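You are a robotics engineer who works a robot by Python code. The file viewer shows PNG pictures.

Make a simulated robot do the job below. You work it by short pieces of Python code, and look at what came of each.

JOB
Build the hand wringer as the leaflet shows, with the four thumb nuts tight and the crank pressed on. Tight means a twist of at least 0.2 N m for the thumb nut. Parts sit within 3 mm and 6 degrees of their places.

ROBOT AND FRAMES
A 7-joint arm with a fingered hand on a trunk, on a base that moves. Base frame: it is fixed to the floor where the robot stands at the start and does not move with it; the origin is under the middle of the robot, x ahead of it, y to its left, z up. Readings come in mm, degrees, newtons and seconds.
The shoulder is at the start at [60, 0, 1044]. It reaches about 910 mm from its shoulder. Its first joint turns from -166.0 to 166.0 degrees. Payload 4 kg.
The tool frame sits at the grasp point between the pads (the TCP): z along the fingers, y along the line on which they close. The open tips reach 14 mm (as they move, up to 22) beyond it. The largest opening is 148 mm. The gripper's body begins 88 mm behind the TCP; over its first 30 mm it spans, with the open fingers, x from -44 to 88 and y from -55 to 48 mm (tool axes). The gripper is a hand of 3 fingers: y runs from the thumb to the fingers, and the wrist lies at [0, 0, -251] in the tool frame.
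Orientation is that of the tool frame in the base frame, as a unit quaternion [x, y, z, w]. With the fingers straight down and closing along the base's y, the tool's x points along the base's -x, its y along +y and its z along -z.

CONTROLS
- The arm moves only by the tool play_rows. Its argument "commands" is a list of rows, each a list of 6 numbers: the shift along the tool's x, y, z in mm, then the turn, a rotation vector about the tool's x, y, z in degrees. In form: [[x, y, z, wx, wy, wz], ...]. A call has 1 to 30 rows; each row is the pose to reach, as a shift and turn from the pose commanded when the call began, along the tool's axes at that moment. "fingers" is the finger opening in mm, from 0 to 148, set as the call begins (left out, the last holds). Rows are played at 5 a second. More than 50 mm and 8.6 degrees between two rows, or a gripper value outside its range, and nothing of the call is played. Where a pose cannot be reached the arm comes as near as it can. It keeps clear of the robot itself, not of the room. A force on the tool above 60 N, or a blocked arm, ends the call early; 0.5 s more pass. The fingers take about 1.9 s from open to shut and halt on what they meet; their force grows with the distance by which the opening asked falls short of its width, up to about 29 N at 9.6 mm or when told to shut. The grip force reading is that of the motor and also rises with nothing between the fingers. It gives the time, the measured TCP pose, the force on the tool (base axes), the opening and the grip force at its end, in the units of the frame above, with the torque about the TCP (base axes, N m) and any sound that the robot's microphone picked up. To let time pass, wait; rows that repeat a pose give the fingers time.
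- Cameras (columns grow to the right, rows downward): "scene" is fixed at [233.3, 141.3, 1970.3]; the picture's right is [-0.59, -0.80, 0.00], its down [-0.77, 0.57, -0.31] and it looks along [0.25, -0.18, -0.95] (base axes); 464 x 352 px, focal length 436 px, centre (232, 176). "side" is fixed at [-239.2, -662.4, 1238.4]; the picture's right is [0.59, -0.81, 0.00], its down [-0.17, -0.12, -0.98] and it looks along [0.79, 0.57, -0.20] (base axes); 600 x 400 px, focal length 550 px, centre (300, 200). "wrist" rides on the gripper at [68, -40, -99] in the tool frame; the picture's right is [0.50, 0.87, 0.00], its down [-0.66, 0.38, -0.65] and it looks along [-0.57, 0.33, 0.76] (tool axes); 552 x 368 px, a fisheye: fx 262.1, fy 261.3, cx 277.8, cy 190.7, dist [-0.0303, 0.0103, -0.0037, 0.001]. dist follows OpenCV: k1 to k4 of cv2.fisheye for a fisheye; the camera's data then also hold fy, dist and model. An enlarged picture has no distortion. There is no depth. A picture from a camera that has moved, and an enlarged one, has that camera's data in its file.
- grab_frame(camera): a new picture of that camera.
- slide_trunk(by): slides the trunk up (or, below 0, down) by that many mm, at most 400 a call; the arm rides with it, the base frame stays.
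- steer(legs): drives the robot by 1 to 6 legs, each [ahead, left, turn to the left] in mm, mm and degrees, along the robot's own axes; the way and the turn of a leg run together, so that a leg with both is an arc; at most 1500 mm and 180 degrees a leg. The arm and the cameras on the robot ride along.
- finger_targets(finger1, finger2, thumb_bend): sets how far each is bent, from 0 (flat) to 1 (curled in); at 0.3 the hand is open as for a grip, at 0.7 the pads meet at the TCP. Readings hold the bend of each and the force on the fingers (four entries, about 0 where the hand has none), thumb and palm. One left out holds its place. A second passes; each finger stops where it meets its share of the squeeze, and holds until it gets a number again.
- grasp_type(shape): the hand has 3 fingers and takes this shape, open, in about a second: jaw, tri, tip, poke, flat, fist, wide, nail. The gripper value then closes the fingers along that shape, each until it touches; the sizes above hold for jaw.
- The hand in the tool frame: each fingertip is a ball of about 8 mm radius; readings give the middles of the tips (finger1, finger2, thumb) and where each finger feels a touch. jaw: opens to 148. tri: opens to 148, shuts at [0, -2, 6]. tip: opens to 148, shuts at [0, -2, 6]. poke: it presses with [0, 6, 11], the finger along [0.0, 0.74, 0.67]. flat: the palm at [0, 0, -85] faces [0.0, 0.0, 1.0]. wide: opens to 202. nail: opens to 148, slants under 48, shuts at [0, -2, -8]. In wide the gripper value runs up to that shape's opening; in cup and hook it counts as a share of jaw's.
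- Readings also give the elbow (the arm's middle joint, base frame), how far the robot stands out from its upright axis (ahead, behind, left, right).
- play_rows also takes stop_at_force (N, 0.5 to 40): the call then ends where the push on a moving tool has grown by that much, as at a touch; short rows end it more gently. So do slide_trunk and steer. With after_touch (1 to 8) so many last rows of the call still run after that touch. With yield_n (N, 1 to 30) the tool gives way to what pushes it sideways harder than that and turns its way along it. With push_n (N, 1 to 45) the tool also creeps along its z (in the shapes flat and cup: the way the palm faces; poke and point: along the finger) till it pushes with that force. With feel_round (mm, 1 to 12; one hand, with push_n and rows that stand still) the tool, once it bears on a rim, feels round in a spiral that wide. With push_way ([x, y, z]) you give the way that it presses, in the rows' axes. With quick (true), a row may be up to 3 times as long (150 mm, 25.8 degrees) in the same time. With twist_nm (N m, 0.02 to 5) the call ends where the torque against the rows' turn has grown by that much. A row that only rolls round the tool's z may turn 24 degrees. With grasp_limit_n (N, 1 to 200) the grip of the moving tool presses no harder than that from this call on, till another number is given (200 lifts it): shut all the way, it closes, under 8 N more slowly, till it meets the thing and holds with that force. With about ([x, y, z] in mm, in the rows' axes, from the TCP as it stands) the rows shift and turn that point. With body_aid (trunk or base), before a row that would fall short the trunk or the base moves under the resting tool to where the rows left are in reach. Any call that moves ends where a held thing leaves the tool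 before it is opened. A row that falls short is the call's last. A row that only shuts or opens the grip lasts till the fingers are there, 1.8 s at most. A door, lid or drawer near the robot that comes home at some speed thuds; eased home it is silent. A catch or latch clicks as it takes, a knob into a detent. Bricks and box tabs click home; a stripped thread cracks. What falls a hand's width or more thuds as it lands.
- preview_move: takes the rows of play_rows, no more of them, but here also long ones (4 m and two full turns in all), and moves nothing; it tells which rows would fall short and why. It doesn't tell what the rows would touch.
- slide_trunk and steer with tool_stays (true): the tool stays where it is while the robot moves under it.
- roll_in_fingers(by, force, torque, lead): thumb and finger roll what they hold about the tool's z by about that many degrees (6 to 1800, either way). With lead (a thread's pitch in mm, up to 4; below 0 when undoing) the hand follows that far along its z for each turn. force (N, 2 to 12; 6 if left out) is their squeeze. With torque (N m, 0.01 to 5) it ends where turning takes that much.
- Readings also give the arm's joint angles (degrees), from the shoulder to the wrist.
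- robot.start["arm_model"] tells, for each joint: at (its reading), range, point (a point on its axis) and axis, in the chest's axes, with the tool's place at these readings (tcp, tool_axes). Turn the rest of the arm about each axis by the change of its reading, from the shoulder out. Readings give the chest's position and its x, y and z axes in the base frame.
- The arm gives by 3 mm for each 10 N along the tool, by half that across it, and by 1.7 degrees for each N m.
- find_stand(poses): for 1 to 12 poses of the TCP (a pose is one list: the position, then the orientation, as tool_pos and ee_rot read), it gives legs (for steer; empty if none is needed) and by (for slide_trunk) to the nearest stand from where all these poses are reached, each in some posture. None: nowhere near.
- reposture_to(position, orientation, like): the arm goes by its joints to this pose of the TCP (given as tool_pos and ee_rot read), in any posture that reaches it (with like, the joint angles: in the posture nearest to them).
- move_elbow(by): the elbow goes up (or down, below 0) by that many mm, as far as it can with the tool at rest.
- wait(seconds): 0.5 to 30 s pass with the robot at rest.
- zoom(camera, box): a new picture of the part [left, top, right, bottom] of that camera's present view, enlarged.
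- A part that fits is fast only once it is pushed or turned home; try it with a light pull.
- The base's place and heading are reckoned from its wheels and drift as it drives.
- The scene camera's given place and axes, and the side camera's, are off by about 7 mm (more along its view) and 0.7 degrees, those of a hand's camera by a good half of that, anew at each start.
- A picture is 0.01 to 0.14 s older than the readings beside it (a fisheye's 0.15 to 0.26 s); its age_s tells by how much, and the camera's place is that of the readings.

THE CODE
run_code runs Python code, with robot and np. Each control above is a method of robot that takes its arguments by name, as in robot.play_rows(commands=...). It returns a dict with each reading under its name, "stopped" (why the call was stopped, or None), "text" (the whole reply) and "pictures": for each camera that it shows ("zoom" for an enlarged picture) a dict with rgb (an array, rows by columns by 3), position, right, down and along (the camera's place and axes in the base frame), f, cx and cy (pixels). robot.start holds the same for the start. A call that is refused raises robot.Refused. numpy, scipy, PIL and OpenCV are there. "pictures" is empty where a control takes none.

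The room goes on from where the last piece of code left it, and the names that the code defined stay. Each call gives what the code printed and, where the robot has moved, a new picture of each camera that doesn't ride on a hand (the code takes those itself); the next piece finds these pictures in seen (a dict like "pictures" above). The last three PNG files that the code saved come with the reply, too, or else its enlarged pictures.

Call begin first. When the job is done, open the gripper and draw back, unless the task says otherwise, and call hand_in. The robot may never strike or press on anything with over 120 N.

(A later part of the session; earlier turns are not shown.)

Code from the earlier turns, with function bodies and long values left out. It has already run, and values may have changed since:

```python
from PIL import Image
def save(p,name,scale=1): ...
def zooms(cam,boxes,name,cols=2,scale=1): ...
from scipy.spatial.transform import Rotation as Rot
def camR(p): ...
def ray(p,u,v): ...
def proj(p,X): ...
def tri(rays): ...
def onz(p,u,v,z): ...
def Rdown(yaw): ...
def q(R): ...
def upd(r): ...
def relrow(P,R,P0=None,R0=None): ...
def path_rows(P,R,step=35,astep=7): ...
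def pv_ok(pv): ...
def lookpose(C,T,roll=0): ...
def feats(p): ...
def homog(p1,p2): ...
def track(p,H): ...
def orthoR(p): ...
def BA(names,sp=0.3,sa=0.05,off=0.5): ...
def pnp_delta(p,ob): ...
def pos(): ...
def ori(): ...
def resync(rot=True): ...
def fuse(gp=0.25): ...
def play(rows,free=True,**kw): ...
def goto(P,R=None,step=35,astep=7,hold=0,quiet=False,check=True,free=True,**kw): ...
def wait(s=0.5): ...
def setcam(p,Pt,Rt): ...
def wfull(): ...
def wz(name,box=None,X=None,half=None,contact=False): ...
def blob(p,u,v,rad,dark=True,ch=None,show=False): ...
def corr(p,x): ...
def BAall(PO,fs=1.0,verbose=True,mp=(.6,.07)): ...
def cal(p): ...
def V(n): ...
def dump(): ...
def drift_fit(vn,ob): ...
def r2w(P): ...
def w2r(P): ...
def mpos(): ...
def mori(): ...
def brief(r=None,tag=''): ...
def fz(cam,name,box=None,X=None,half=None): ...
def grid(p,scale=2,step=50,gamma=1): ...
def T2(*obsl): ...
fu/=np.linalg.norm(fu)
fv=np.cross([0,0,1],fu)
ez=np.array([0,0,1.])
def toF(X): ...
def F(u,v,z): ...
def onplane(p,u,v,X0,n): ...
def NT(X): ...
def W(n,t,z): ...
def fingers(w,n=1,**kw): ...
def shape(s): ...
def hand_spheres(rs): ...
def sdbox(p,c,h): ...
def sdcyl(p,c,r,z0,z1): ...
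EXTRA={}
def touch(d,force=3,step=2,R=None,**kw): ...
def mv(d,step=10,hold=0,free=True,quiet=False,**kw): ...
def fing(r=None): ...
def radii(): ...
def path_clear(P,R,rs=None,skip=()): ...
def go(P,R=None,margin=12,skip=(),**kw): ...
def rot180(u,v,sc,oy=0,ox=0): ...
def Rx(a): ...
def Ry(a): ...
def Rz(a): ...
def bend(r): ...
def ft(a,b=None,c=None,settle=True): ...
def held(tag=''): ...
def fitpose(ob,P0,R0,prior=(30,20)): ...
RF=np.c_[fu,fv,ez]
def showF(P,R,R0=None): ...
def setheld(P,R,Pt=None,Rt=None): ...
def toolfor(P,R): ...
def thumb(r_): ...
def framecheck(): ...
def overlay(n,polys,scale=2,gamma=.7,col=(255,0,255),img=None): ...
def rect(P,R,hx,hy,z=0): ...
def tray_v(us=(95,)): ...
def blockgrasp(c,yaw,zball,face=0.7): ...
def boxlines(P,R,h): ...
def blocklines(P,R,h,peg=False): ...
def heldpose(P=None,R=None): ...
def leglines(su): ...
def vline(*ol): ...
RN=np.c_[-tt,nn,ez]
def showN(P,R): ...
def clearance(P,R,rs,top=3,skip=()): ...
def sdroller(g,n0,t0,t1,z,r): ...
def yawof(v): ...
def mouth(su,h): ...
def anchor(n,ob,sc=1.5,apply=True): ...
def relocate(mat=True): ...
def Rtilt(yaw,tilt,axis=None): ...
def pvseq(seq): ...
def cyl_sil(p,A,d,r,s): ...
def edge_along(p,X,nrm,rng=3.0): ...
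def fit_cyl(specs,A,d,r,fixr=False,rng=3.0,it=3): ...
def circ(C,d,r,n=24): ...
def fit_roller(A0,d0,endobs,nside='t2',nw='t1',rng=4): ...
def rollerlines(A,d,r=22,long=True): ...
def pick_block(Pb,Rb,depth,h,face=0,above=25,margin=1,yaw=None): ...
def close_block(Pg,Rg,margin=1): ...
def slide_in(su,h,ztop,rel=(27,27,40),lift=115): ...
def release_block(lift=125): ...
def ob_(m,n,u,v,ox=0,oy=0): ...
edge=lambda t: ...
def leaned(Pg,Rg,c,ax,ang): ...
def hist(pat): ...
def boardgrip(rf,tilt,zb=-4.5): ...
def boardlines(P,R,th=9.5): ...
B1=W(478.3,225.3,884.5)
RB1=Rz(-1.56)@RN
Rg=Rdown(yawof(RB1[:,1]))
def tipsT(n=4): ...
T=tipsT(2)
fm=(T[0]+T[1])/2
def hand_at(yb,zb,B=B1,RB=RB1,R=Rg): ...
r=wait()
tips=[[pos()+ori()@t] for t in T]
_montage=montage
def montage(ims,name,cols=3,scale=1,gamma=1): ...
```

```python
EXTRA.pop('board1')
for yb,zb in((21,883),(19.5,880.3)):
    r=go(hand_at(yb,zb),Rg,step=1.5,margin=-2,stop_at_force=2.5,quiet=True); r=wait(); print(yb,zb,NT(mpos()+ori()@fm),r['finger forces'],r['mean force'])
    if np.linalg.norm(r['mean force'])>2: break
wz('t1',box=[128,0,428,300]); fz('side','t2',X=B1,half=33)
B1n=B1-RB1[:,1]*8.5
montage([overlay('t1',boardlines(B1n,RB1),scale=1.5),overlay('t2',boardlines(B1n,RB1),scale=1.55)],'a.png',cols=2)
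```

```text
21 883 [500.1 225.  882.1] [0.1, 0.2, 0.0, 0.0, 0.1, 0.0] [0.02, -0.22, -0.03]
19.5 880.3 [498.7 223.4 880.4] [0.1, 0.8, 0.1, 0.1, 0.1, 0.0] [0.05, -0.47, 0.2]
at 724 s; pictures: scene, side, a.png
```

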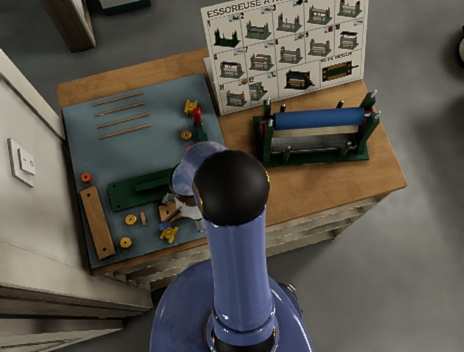

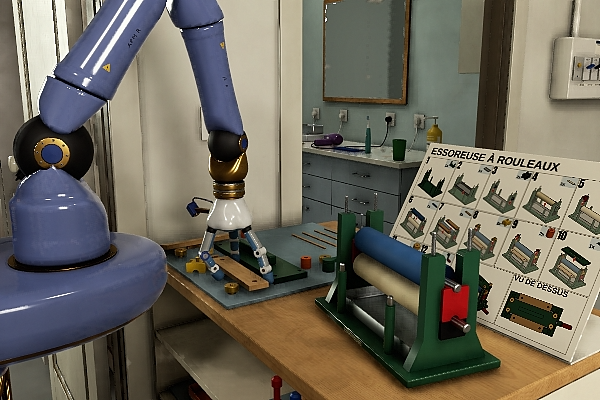

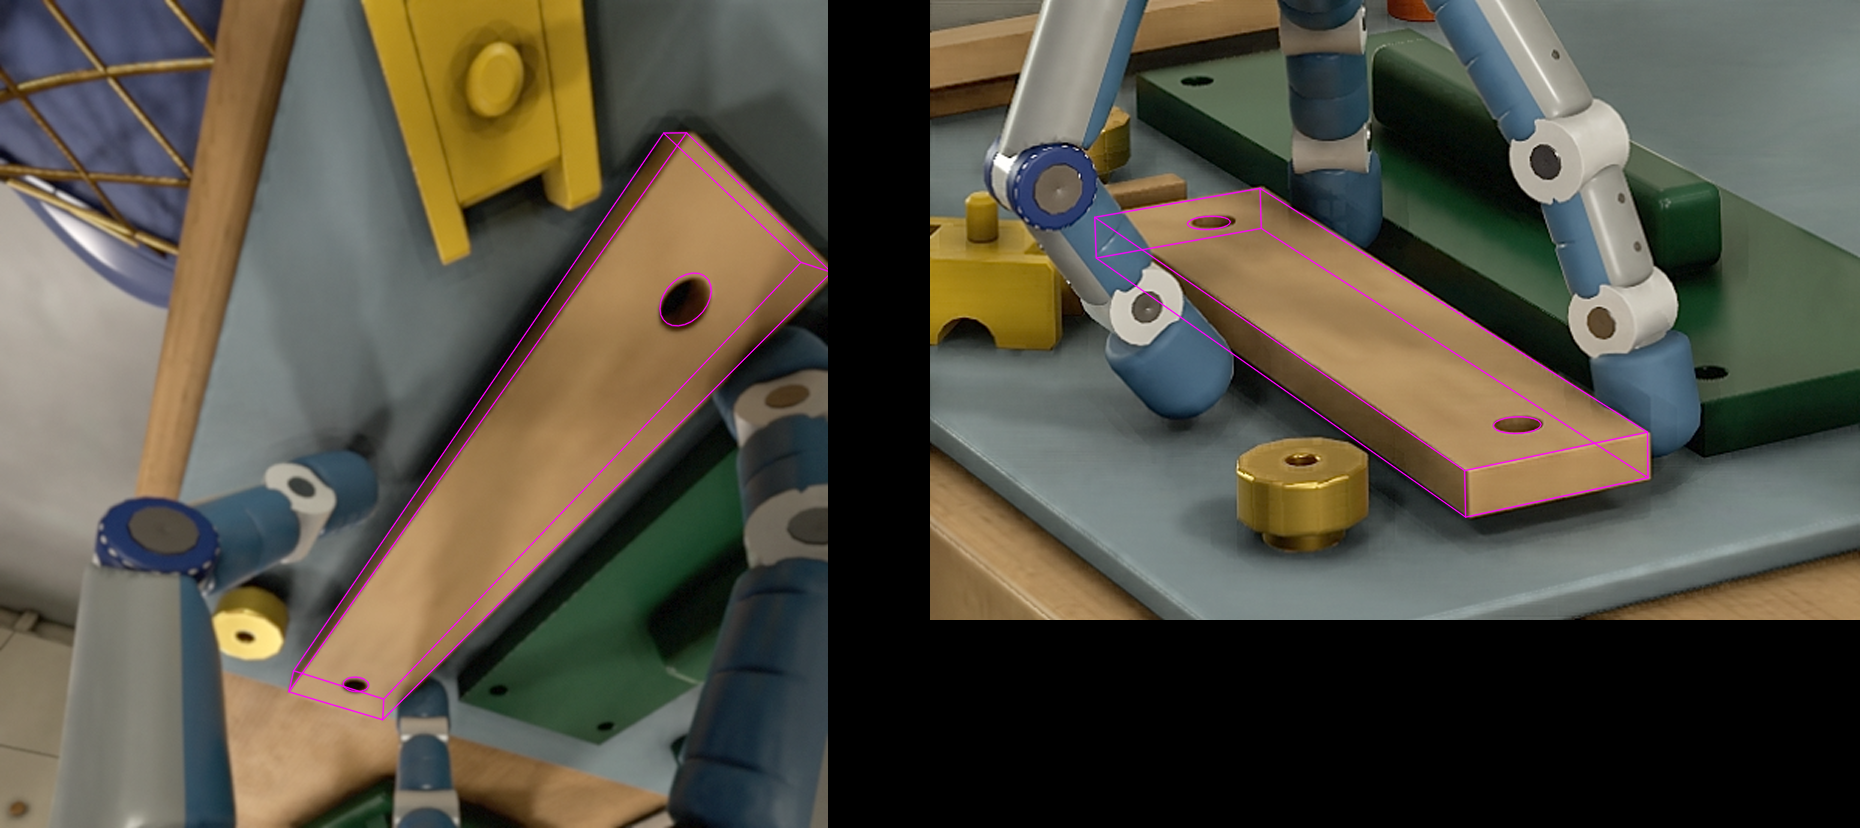

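```python
def thumb(b): 
    upd(robot.finger_targets(thumb_bend=float(b))); r=wait(.6); fing(r); print('     bend',r['bend']); return r
r=thumb(0.67); r=thumb(0.70)
```

```text
w 76.4 gf 1.1 ff [1.0, 0.7, 0.0, 0.1, 1.3, 0.1] tips [[72.9, 43.4, 5.4], [-73.0, 42.8, 4.5], [-0.3, -12.8, 5.5]] touch [[71.6, 35.0, 0.1], [-73.2, 34.6, 0.0], [0.3, -5.4, 5.8]] F [0.07, 0.22, 0.23]
     bend [0.27, 0.27, 0.67]
   w 75.1 gf 2.2 ff [1.1, 1.1, 0.0, 0.1, 2.7, 0.0] tips [[73.5, 42.4, 5.4], [-72.3, 42.7, 4.8], [0.6, -10.8, 7.8]] touch [[71.8, 35.2, -1.4], [-69.8, 37.2, 3.9], [0.1, -4.4, 8.3]] F [-0.31, 0.18, 1.78]
     bend [0.28, 0.28, 0.71]
at 728 s; pictures: scene, side
```

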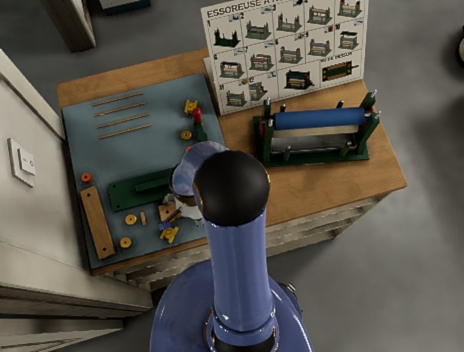

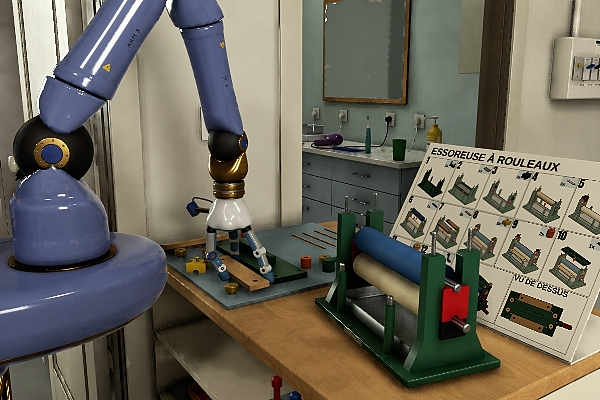

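```python
upd(robot.finger_targets(finger1=0.31,finger2=0.31)); r=wait(.6); fing(r); print(r['bend'])
r=mv([0,0,6],step=1.5,hold=2,free=False); r=wait(2); fing(r)
wz('t1',box=[128,0,428,300]); fz('side','t2',X=B1,half=33)
B1n=B1-RB1[:,1]*8+[0,0,6]
montage([overlay('t1',boardlines(B1n,RB1),scale=1.5),overlay('t2',boardlines(B1n,RB1),scale=1.55)],'a.png',cols=2)
```

```text
w 76.0 gf 6.3 ff [2.6, 3.5, 0.0, 0.0, 5.9, 0.0] tips [[75.6, 43.0, 3.1], [-71.3, 42.5, 5.1], [0.0, -8.8, 5.9]] touch [[74.3, 35.8, -1.2], [-69.7, 36.7, 1.7], [-0.6, -2.9, 5.7]] F [-0.04, -0.19, 0.06]
[0.27, 0.3, 0.7]
 t 730.6 pos [506.   52.5 891.9] F [-0.2 -0.1 -0.4] T [-0.02, 0.01, 0.01] w 76.0 gf 5.8 elb_nt 323 173 stop None 
   w 76.0 gf 6.3 ff [2.7, 3.4, 0.0, 0.0, 6.0, 0.0] tips [[75.6, 43.0, 3.1], [-71.3, 42.5, 5.1], [0.0, -8.8, 5.9]] touch [[74.0, 35.7, -1.6], [-70.0, 37.7, 1.6], [0.4, -4.1, 5.7]] F [0.16, -0.18, -0.4]
at 733 s; pictures: scene, side, a.png
```

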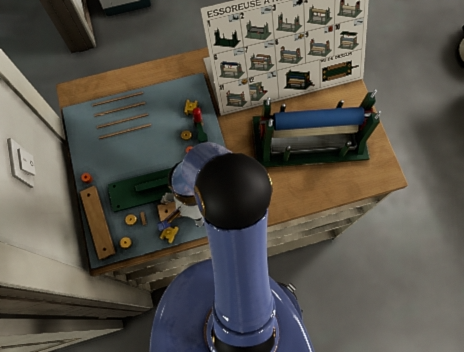

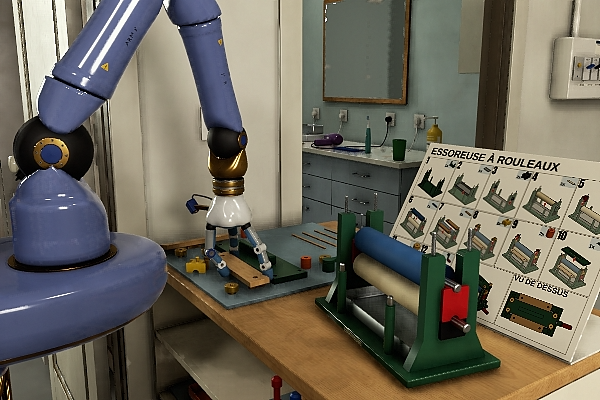

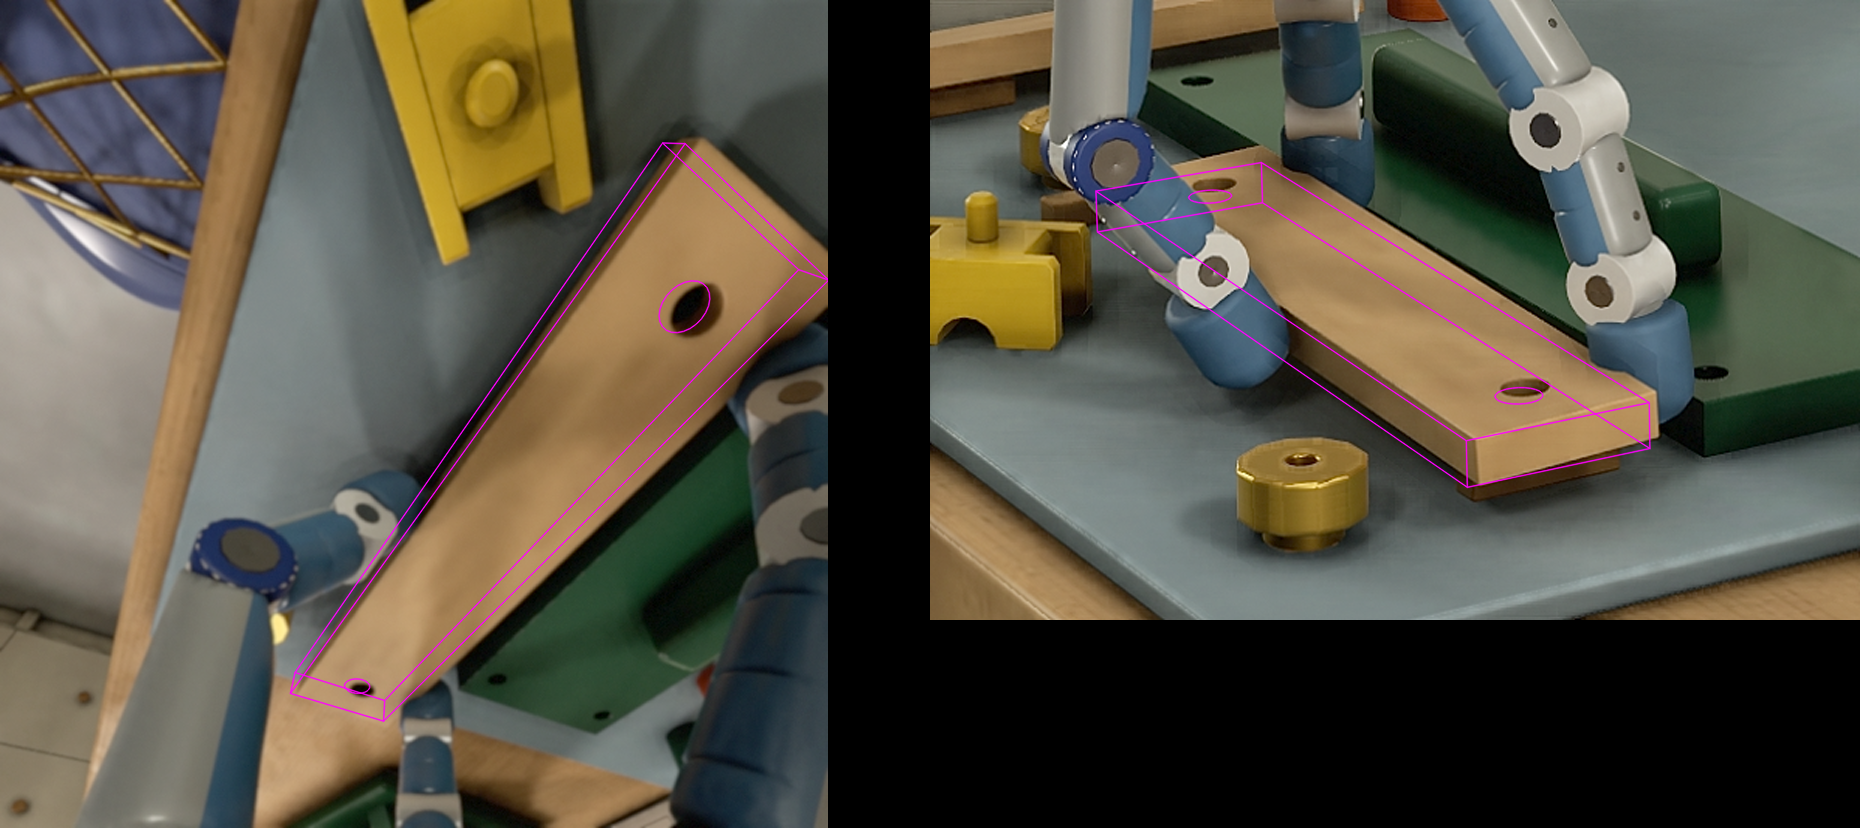

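```python
setheld(B1-RB1[:,1]*7+[0,0,7.8],RB1)
go(pos()+[0,0,40],step=8,margin=-3); held()
go(W(470,190,1030),step=20); held()
P,R=toolfor(F(0,-75,1075),RF); go(W(480,100,1090),step=20); go(P,R,step=20); held()
P,R=toolfor(F(0,-70,985),RF); go(P,R,step=10,margin=4); held(); r=wait(); fing(r); brief(r)
wz('t1',box=[128,0,428,300]); fz('side','t2',X=F(0,-65,975),half=42); fz('scene','t3',X=F(0,-65,975),half=35)
Lb=boardlines(*heldpose())
montage([overlay('t1',Lb,scale=1.5),overlay('t2',Lb,scale=1.55)],'a.png',cols=2); montage([overlay('t3',Lb,scale=1.8)],'b.png',cols=1)
```

```text
t 734.0 pos [505.8  53.  932.2] F [1.  0.9 0.1] T [0.02, 0.02, 0.02] w 76.0 gf 5.9 elb_nt 286 172 stop None 
 t 735.7 pos [ 507.    13.7 1030.7] F [-0.7 -0.2 -0.3] T [-0.05, 0.01, -0.07] w 76.0 gf 5.8 elb_nt 211 191 stop None 
 t 737.4 pos [ 484.7  -76.  1090.4] F [ 0.5  0.  -0.4] T [-0.01, 0.05, 0.02] w 76.0 gf 5.9 elb_nt 198 186 stop None 
 t 739.9 pos [ 418.  -261.7 1073.8] F [-0.1  1.1  0.3] T [-0.02, 0.03, 0.01] w 76.0 gf 6.0 elb_nt 245 91 stop None 
 t 742.2 pos [ 422.1 -266.1  983.9] F [-0.8  0.3 -1. ] T [0.01, 0.0, 0.02] w 76.0 gf 6.2 elb_nt 274 60 stop None 
   w 76.0 gf 6.0 ff [2.6, 3.2, 0.0, 0.0, 5.9, 0.1] tips [[75.6, 43.0, 3.1], [-69.4, 42.8, 5.1], [0.0, -8.8, 5.9]] touch [[73.6, 36.2, -1.1], [-69.8, 37.0, 0.7], [-0.4, -3.4, 6.1]] F [-0.14, -0.17, -0.72]
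 t 742.7 pos [ 422.  -265.9  984.2] F [ 0.3  0.2 -0.1] T [0.02, 0.01, 0.01] w 76.0 gf 6.0 elb_nt 274 60 stop None
at 743 s; pictures: scene, side, a.png, b.png
```

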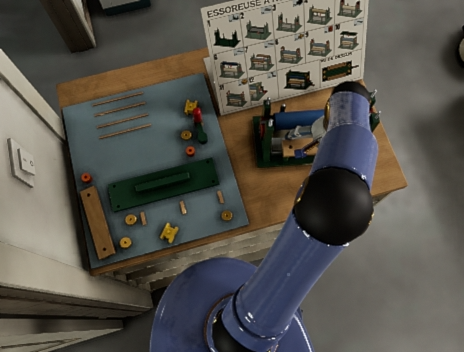

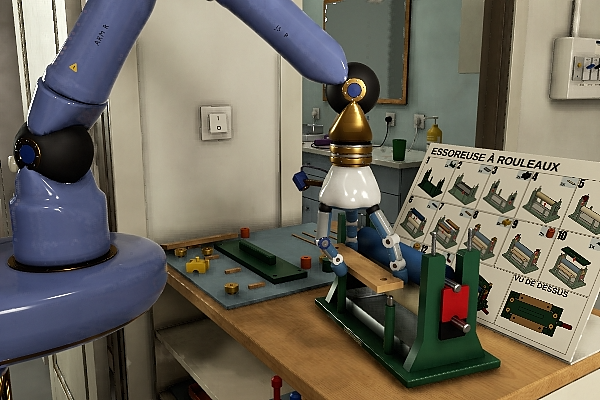

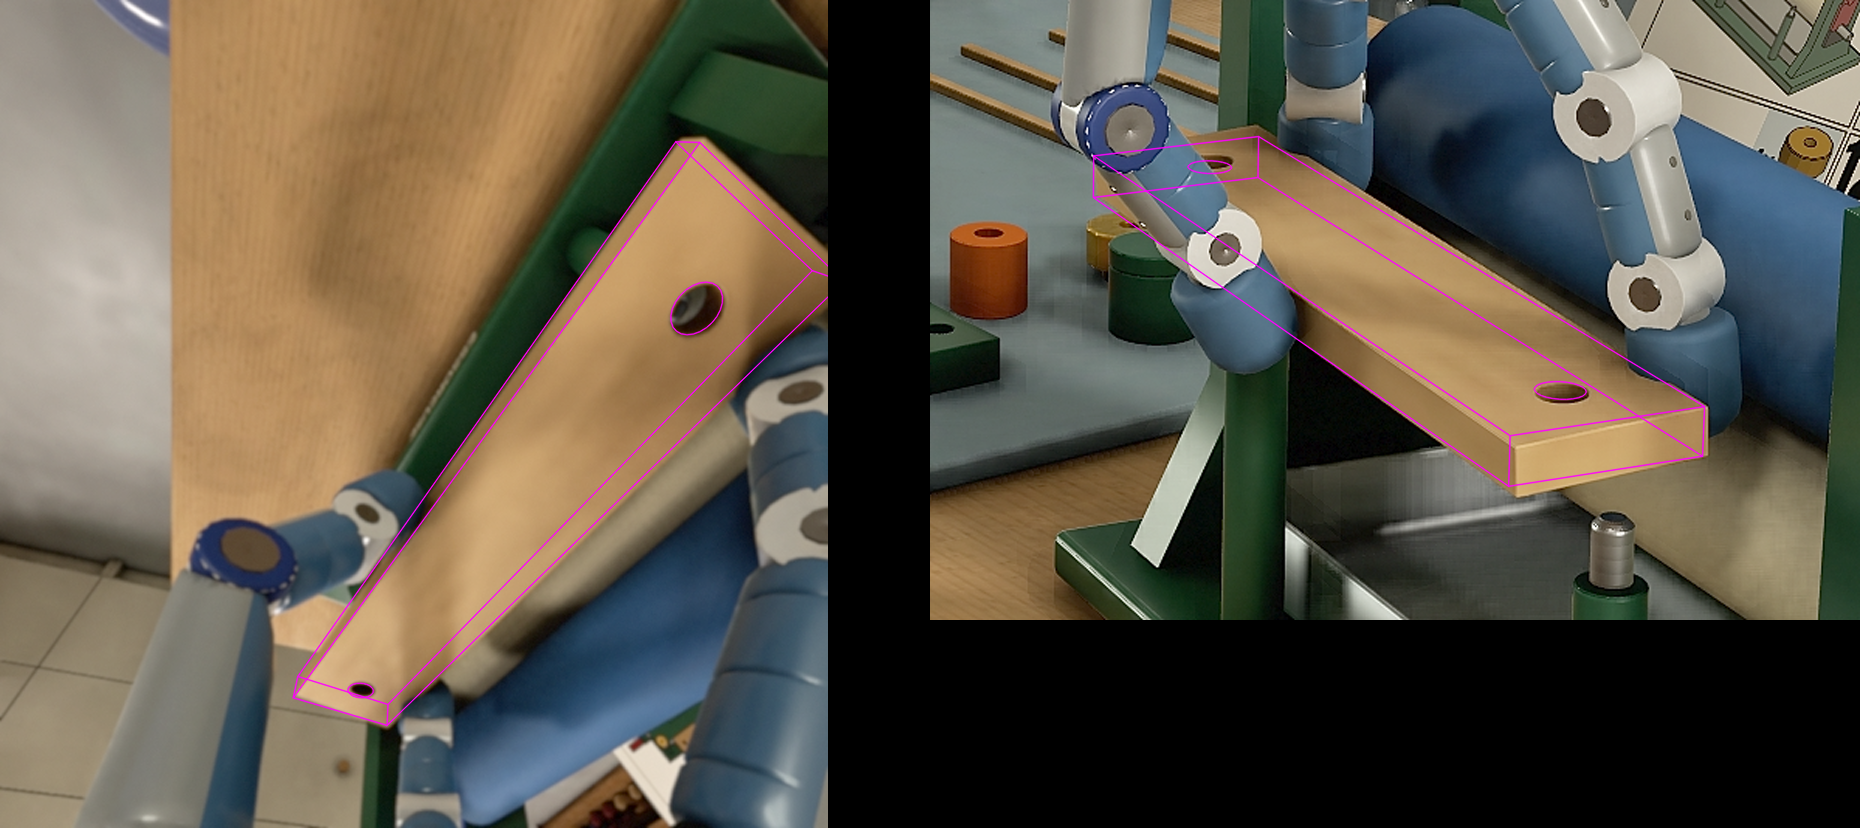

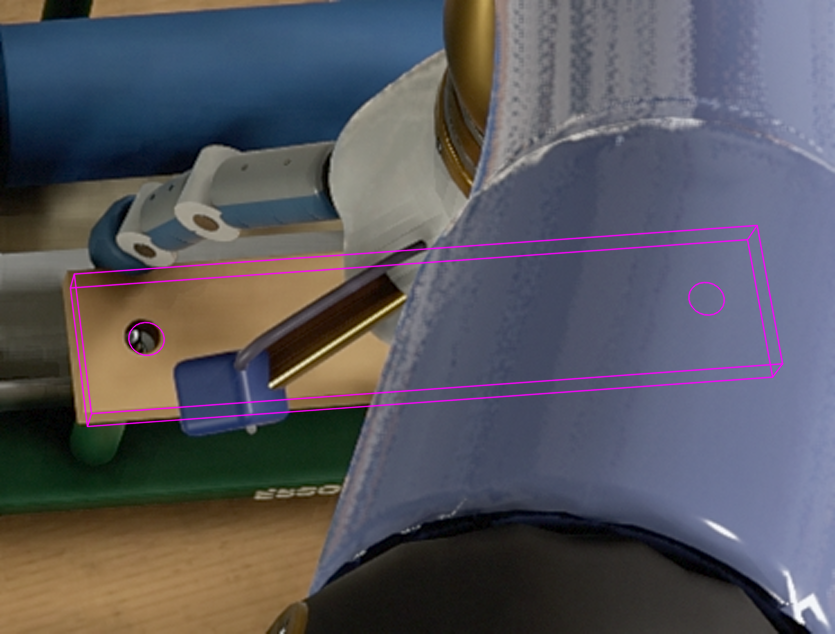

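```python
hl=92.7
ob=[([-75,0,0],'t1',697,308,1.5),([75,0,0],'t1',361,689,1.5),([-hl,-20,0],'t1',703,138,1.5),([hl,-20,0],'t1',296,697,1.5),([hl,20,0],'t1',388,727,1.5)]
ob+=[(m,'t2',u-930,v,1.55) for m,u,v in(([75,0,0],1562,393),([-75,0,0],1210,162),([hl,-20,0],1516,446),([hl,-20,-9.6],1516,497),([hl,20,0],1708,408),([hl,20,-9.6],1708,457),([-hl,20,0],1255,126))]
ob+=[([-75,0,0],'t3',142,337,1.8),([-hl,20,0],'t3',64,271,1.8),([-hl,-20,0],'t3',76,425,1.8)]
Pb,Rb=fitpose(ob,*heldpose()); showF(Pb,Rb); setheld(Pb,Rb)
def RFu(a): return Rot.from_rotvec(np.radians(a)*fu).as_matrix()@RF
for a in(0,2,3.5):
    print(a,[clearance(*toolfor(F(0,-57.8,z),RFu(a)),radii(),1)[0] for z in(975,970,965,960,954.6)])
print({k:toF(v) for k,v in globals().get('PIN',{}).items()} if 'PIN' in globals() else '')
```

```text
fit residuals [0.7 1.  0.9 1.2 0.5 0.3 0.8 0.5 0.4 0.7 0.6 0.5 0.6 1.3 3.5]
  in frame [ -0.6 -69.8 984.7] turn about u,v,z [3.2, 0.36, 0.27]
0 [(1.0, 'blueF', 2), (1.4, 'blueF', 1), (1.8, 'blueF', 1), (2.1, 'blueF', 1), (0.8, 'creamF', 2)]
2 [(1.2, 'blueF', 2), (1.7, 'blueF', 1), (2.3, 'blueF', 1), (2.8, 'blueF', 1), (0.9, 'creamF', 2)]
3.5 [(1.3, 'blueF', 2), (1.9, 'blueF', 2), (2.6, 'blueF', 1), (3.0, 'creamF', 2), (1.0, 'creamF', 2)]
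at 743 s; pictures: none, as the robot has not moved
```

```python
Pb,Rb=fitpose(ob[:-1],Pb,Rb); showF(Pb,Rb); setheld(Pb,Rb)
go(*toolfor(F(0,-66,971),RFu(2)),step=4,margin=2,stop_at_force=2.5); held()
r=go(*toolfor(F(0,-57.8,970),RFu(2)),step=2,margin=0,stop_at_force=2.5); held(); r=wait(); fing(r); showF(*heldpose(mpos(),ori()))
def pinlines(sv): return [circ(F(su*75,sv*57.8,958),ez,2.6) for su in(-1,1)]+[circ(F(su*75,sv*57.8,945),ez,7) for su in(-1,1)]
def boardlook(sv):
    wz('t1',box=[188,20,408,240]); fz('side','t2',X=F(20,sv*58,960),half=38); fz('scene','t3',X=F(-40,sv*58,965),half=29)
    Lb=boardlines(*heldpose(0.5*(pos()+mpos()),ori()))
    ov=lambda n,s:overlay(n,pinlines(sv),scale=s,col=(0,255,255),img=overlay(n,Lb,scale=s))
    montage([ov('t1',1.5),ov('t2',1.55)],'a.png',cols=2); montage([ov('t3',1.8)],'b.png',cols=1)
boardlook(-1)
```

```text
fit residuals [0.6 0.8 0.5 0.8 0.5 0.1 0.3 0.4 0.4 0.4 0.2 0.4 0.8 1.7]
  in frame [ -0.2 -69.7 985. ] turn about u,v,z [2.42, 0.54, 0.24]
 t 744.0 pos [ 426.4 -267.2  970.9] F [-1.5  0.2 -1. ] T [0.01, 0.06, 0.03] w 76.0 gf 5.8 elb_nt 284 53 stop None 
 t 745.3 pos [ 433.5 -271.3  968.7] F [ 0.3  0.2 -1.3] T [0.0, 0.0, 0.0] w 76.0 gf 5.8 elb_nt 289 50 stop None 
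   w 76.0 gf 5.7 ff [2.7, 3.2, 0.0, 0.0, 5.8, 0.1] tips [[75.6, 43.0, 3.1], [-69.4, 42.8, 5.1], [0.0, -8.8, 5.9]] touch [[74.2, 35.6, -1.2], [-69.4, 36.8, 0.7], [0.1, -2.7, 6.1]] F [0.35, -0.22, -0.71]
  in frame [ -0.9 -57.8 969.5] turn about u,v,z [2.01, 0.01, 0.02]
at 746 s; pictures: scene, side, a.png, b.png
```

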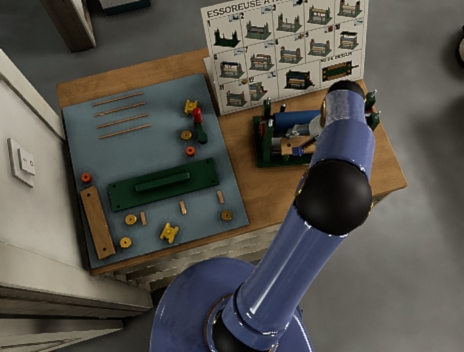

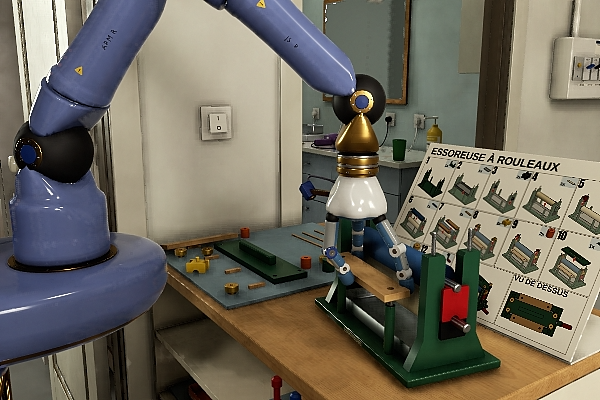

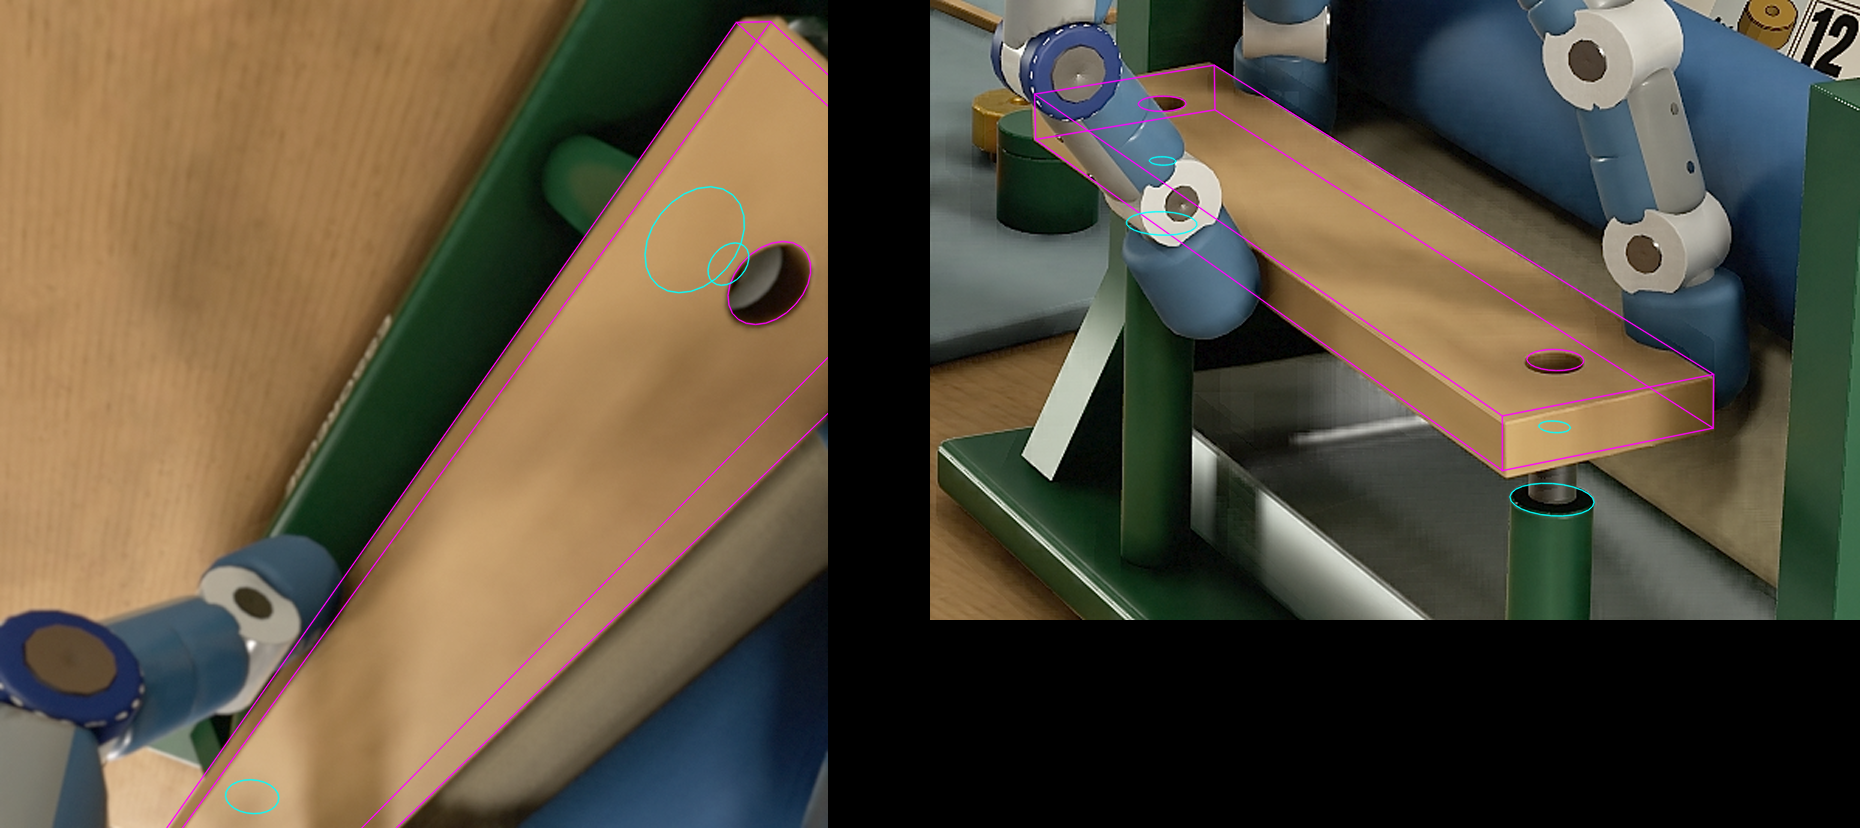

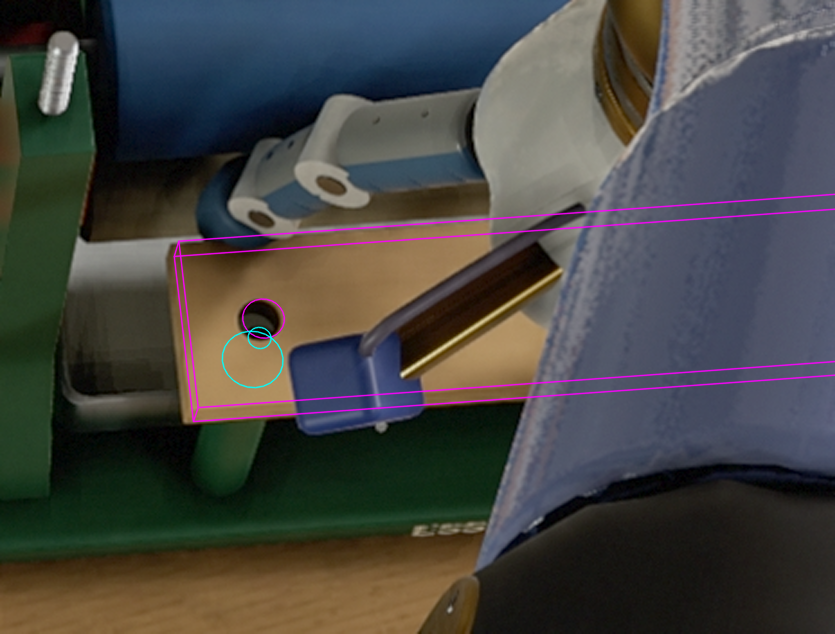

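```python
go(*toolfor(F(1.0,-57.8,969),RFu(2)),step=1,margin=0,stop_at_force=2.5,free=False)
r=go(*toolfor(F(1.0,-57.8,961),RFu(2)),step=.8,margin=0,stop_at_force=2,free=False); r=wait(); fing(r); showF(*heldpose(mpos(),ori()))
if np.linalg.norm(r['mean force'])<1.6:
    r=go(*toolfor(F(1.0,-57.8,955),RFu(1.5)),step=.8,margin=-1,stop_at_force=2,free=False); r=wait(); fing(r); showF(*heldpose(mpos(),ori()))
boardlook(-1)
```

```text
t 746.4 pos [ 431.7 -271.2  967.9] F [ 0.8  0.1 -1.1] T [0.04, 0.01, -0.01] w 76.0 gf 5.7 elb_nt 287 49 stop None 
 t 748.7 pos [ 431.1 -273.2  959.3] F [ 0.1  0.  -0.1] T [0.0, 0.0, 0.02] w 76.0 gf 6.3 elb_nt 290 47 stop None 
   w 76.0 gf 5.9 ff [2.7, 3.3, 0.0, 0.1, 5.9, 0.0] tips [[75.6, 43.0, 3.1], [-69.6, 42.2, 4.9], [0.0, -8.8, 5.9]] touch [[73.9, 35.8, -0.9], [-70.2, 36.0, 0.7], [-0.2, -3.4, 6.3]] F [0.05, 0.06, -0.71]
  in frame [  2.  -58.7 960.2] turn about u,v,z [2.0, 0.0, 0.0]
 t 751.2 pos [ 432.5 -272.7  954.9] F [-0.1  0.   1.7] T [-0.09, 0.06, 0.01] w 75.9 gf 5.8 elb_nt 296 48 stop None 
   w 75.9 gf 6.3 ff [2.8, 3.4, 0.0, 0.0, 6.4, 0.0] tips [[75.6, 43.0, 3.1], [-69.6, 42.2, 4.9], [0.0, -8.8, 5.9]] touch [[73.9, 36.2, -2.9], [-70.4, 35.9, 1.1], [0.4, -3.1, 5.7]] F [-0.51, -0.02, 0.96]
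  in frame [  0.9 -57.8 955.5] turn about u,v,z [1.5, 0.0, 0.0]
at 752 s; pictures: scene, side, a.png, b.png
```

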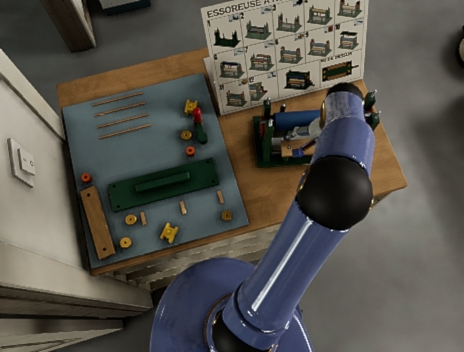

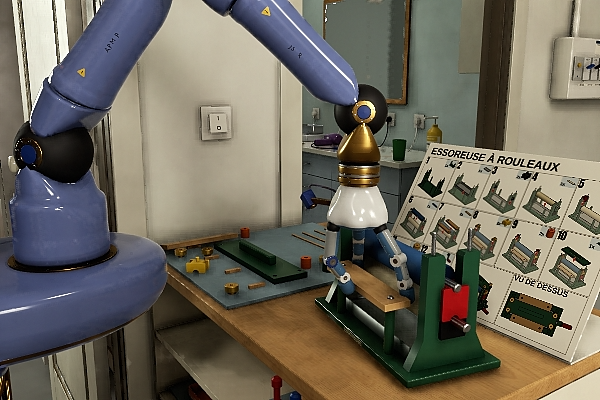

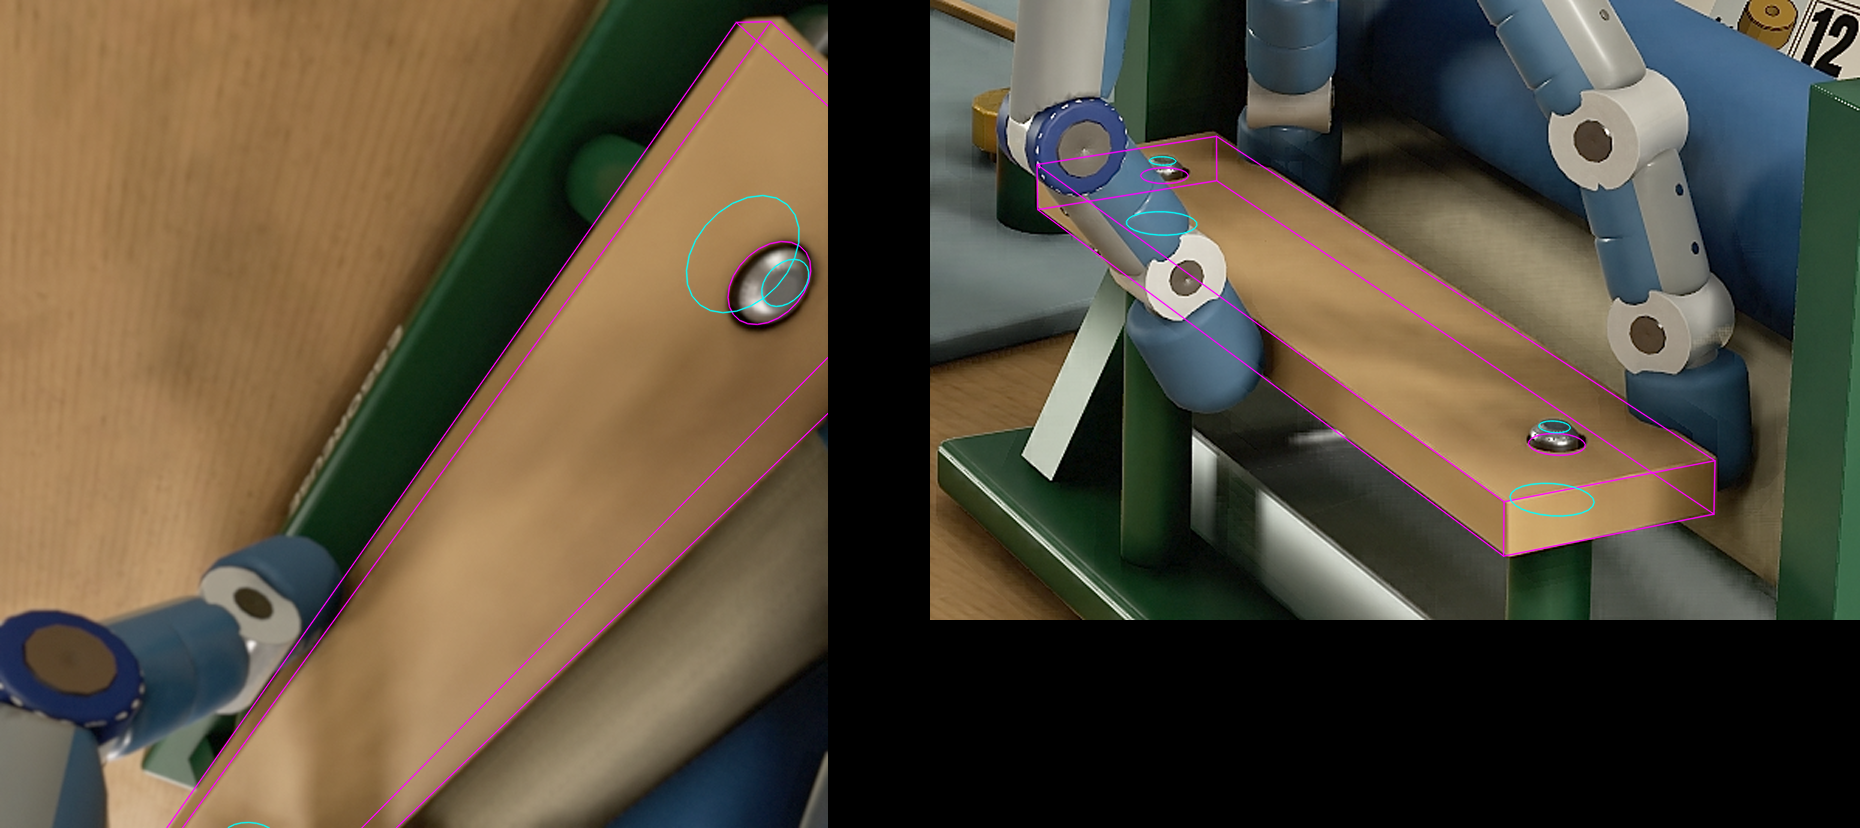

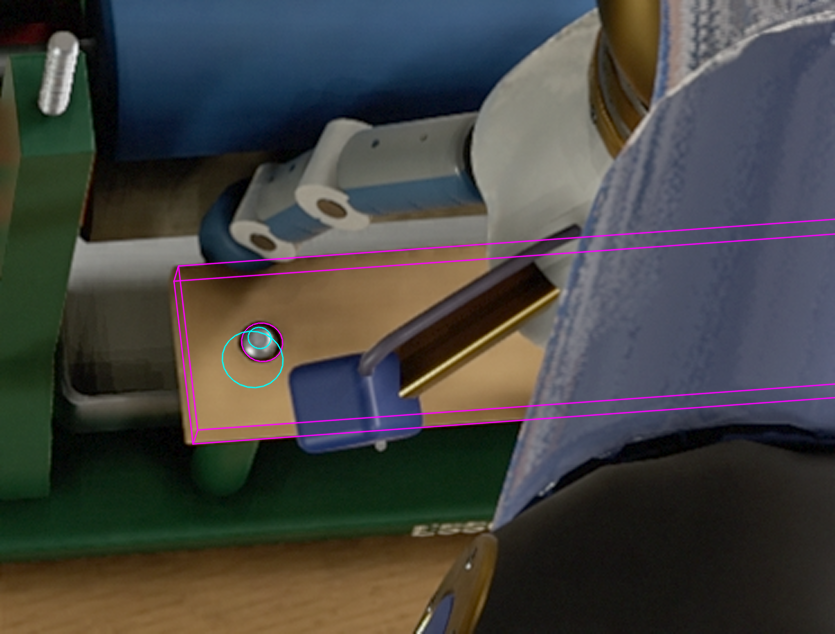

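```python
def board_release(sv):
    upd(robot.finger_targets(finger1=0.25,finger2=0.25,thumb_bend=0.61)); r=wait(.8); fing(r)
    if max(r['finger forces'])>0.8: raise RuntimeError('still touching')
    P0=pos(); o=sv*fv
    for d in([0,0,5]-o*0.5,[0,0,10]+o*1.5,[0,0,15]+o*5,[0,0,25]+o*12,[0,0,60]+o*20):
        r=go(P0+d,step=3,margin=-1,stop_at_force=2.5,quiet=True); print(r['finger forces'],r['contact_force'])
        if r['stopped']: raise RuntimeError('touched')
board_release(-1)
EXTRA['boardFf']=lambda f,g: sdbox(f,[0,-57.8,950],[93,20,5])
go(pos()+[0,0,75],step=20); 
fz('side','t2',X=F(0,-58,950),half=42); montage([overlay('t2',boardlines(F(0,-57.8,955),RF,10),scale=1.8)],'a.png',cols=1)
```

```text
w 84.9 gf 0.2 ff [0.0, 0.1, 0.0, 0.0, 0.0, 0.1] tips [[76.2, 43.9, 3.1], [-75.9, 44.1, 2.7], [-0.7, -22.1, 4.0]] touch None F [0.3, -0.1, 0.03]
[0.1, 0.0, 0.0, 0.1, 0.1, 0.1] [-0.3, 0.5, -0.1]
[0.0, 0.0, 0.1, 0.0, 0.1, 0.1] [0.4, 0.2, 0.3]
[0.1, 0.1, 0.1, 0.1, 0.1, 0.1] [0.8, -0.3, 0.5]
[0.0, 0.1, 0.0, 0.0, 0.1, 0.0] [-0.5, 0.3, -0.5]
[0.1, 0.1, 0.0, 0.0, 0.1, 0.0] [0.1, -0.8, 0.2]
 t 761.9 pos [ 415.4 -261.6 1088. ] F [ 0.  -0.3  0.7] T [0.0, 0.02, 0.02] w 84.9 gf 0.0 elb_nt 248 97 stop None
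at 762 s; pictures: scene, side, a.png
```

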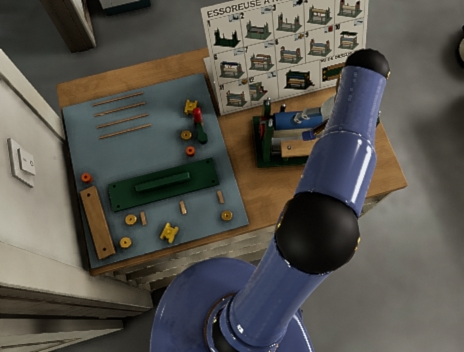

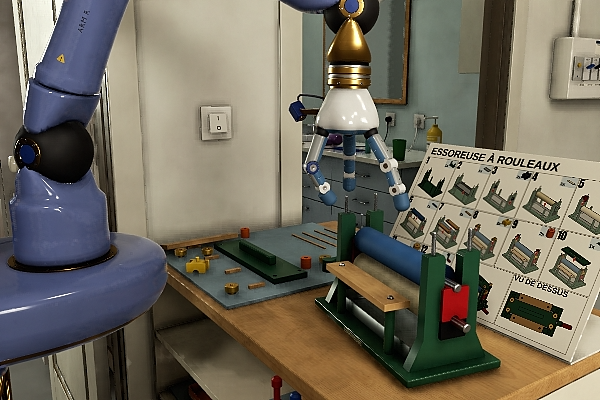

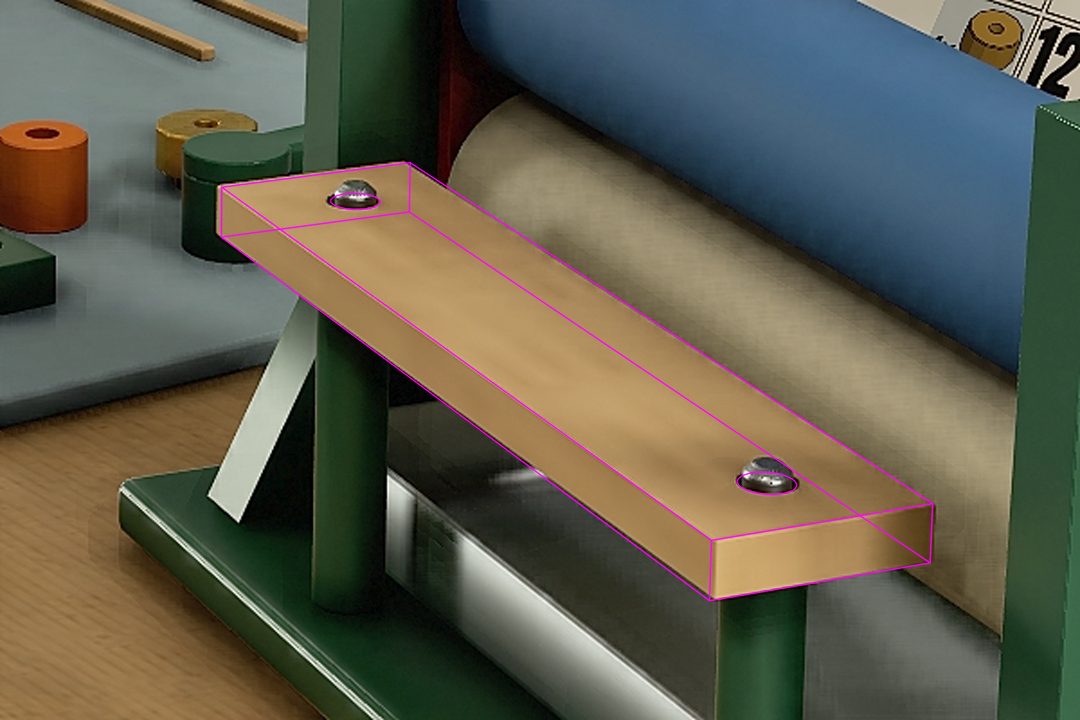

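```python
fz('side','s2',X=W(495,480,885),half=33); fz('scene','s3',X=W(490,450,885),half=48)
montage([grid(V('s2'),1.6,gamma=.6),grid(V('s3'),2,gamma=.6)],'a.png',cols=2)
```

```text
at 762 s; pictures: a.png
```

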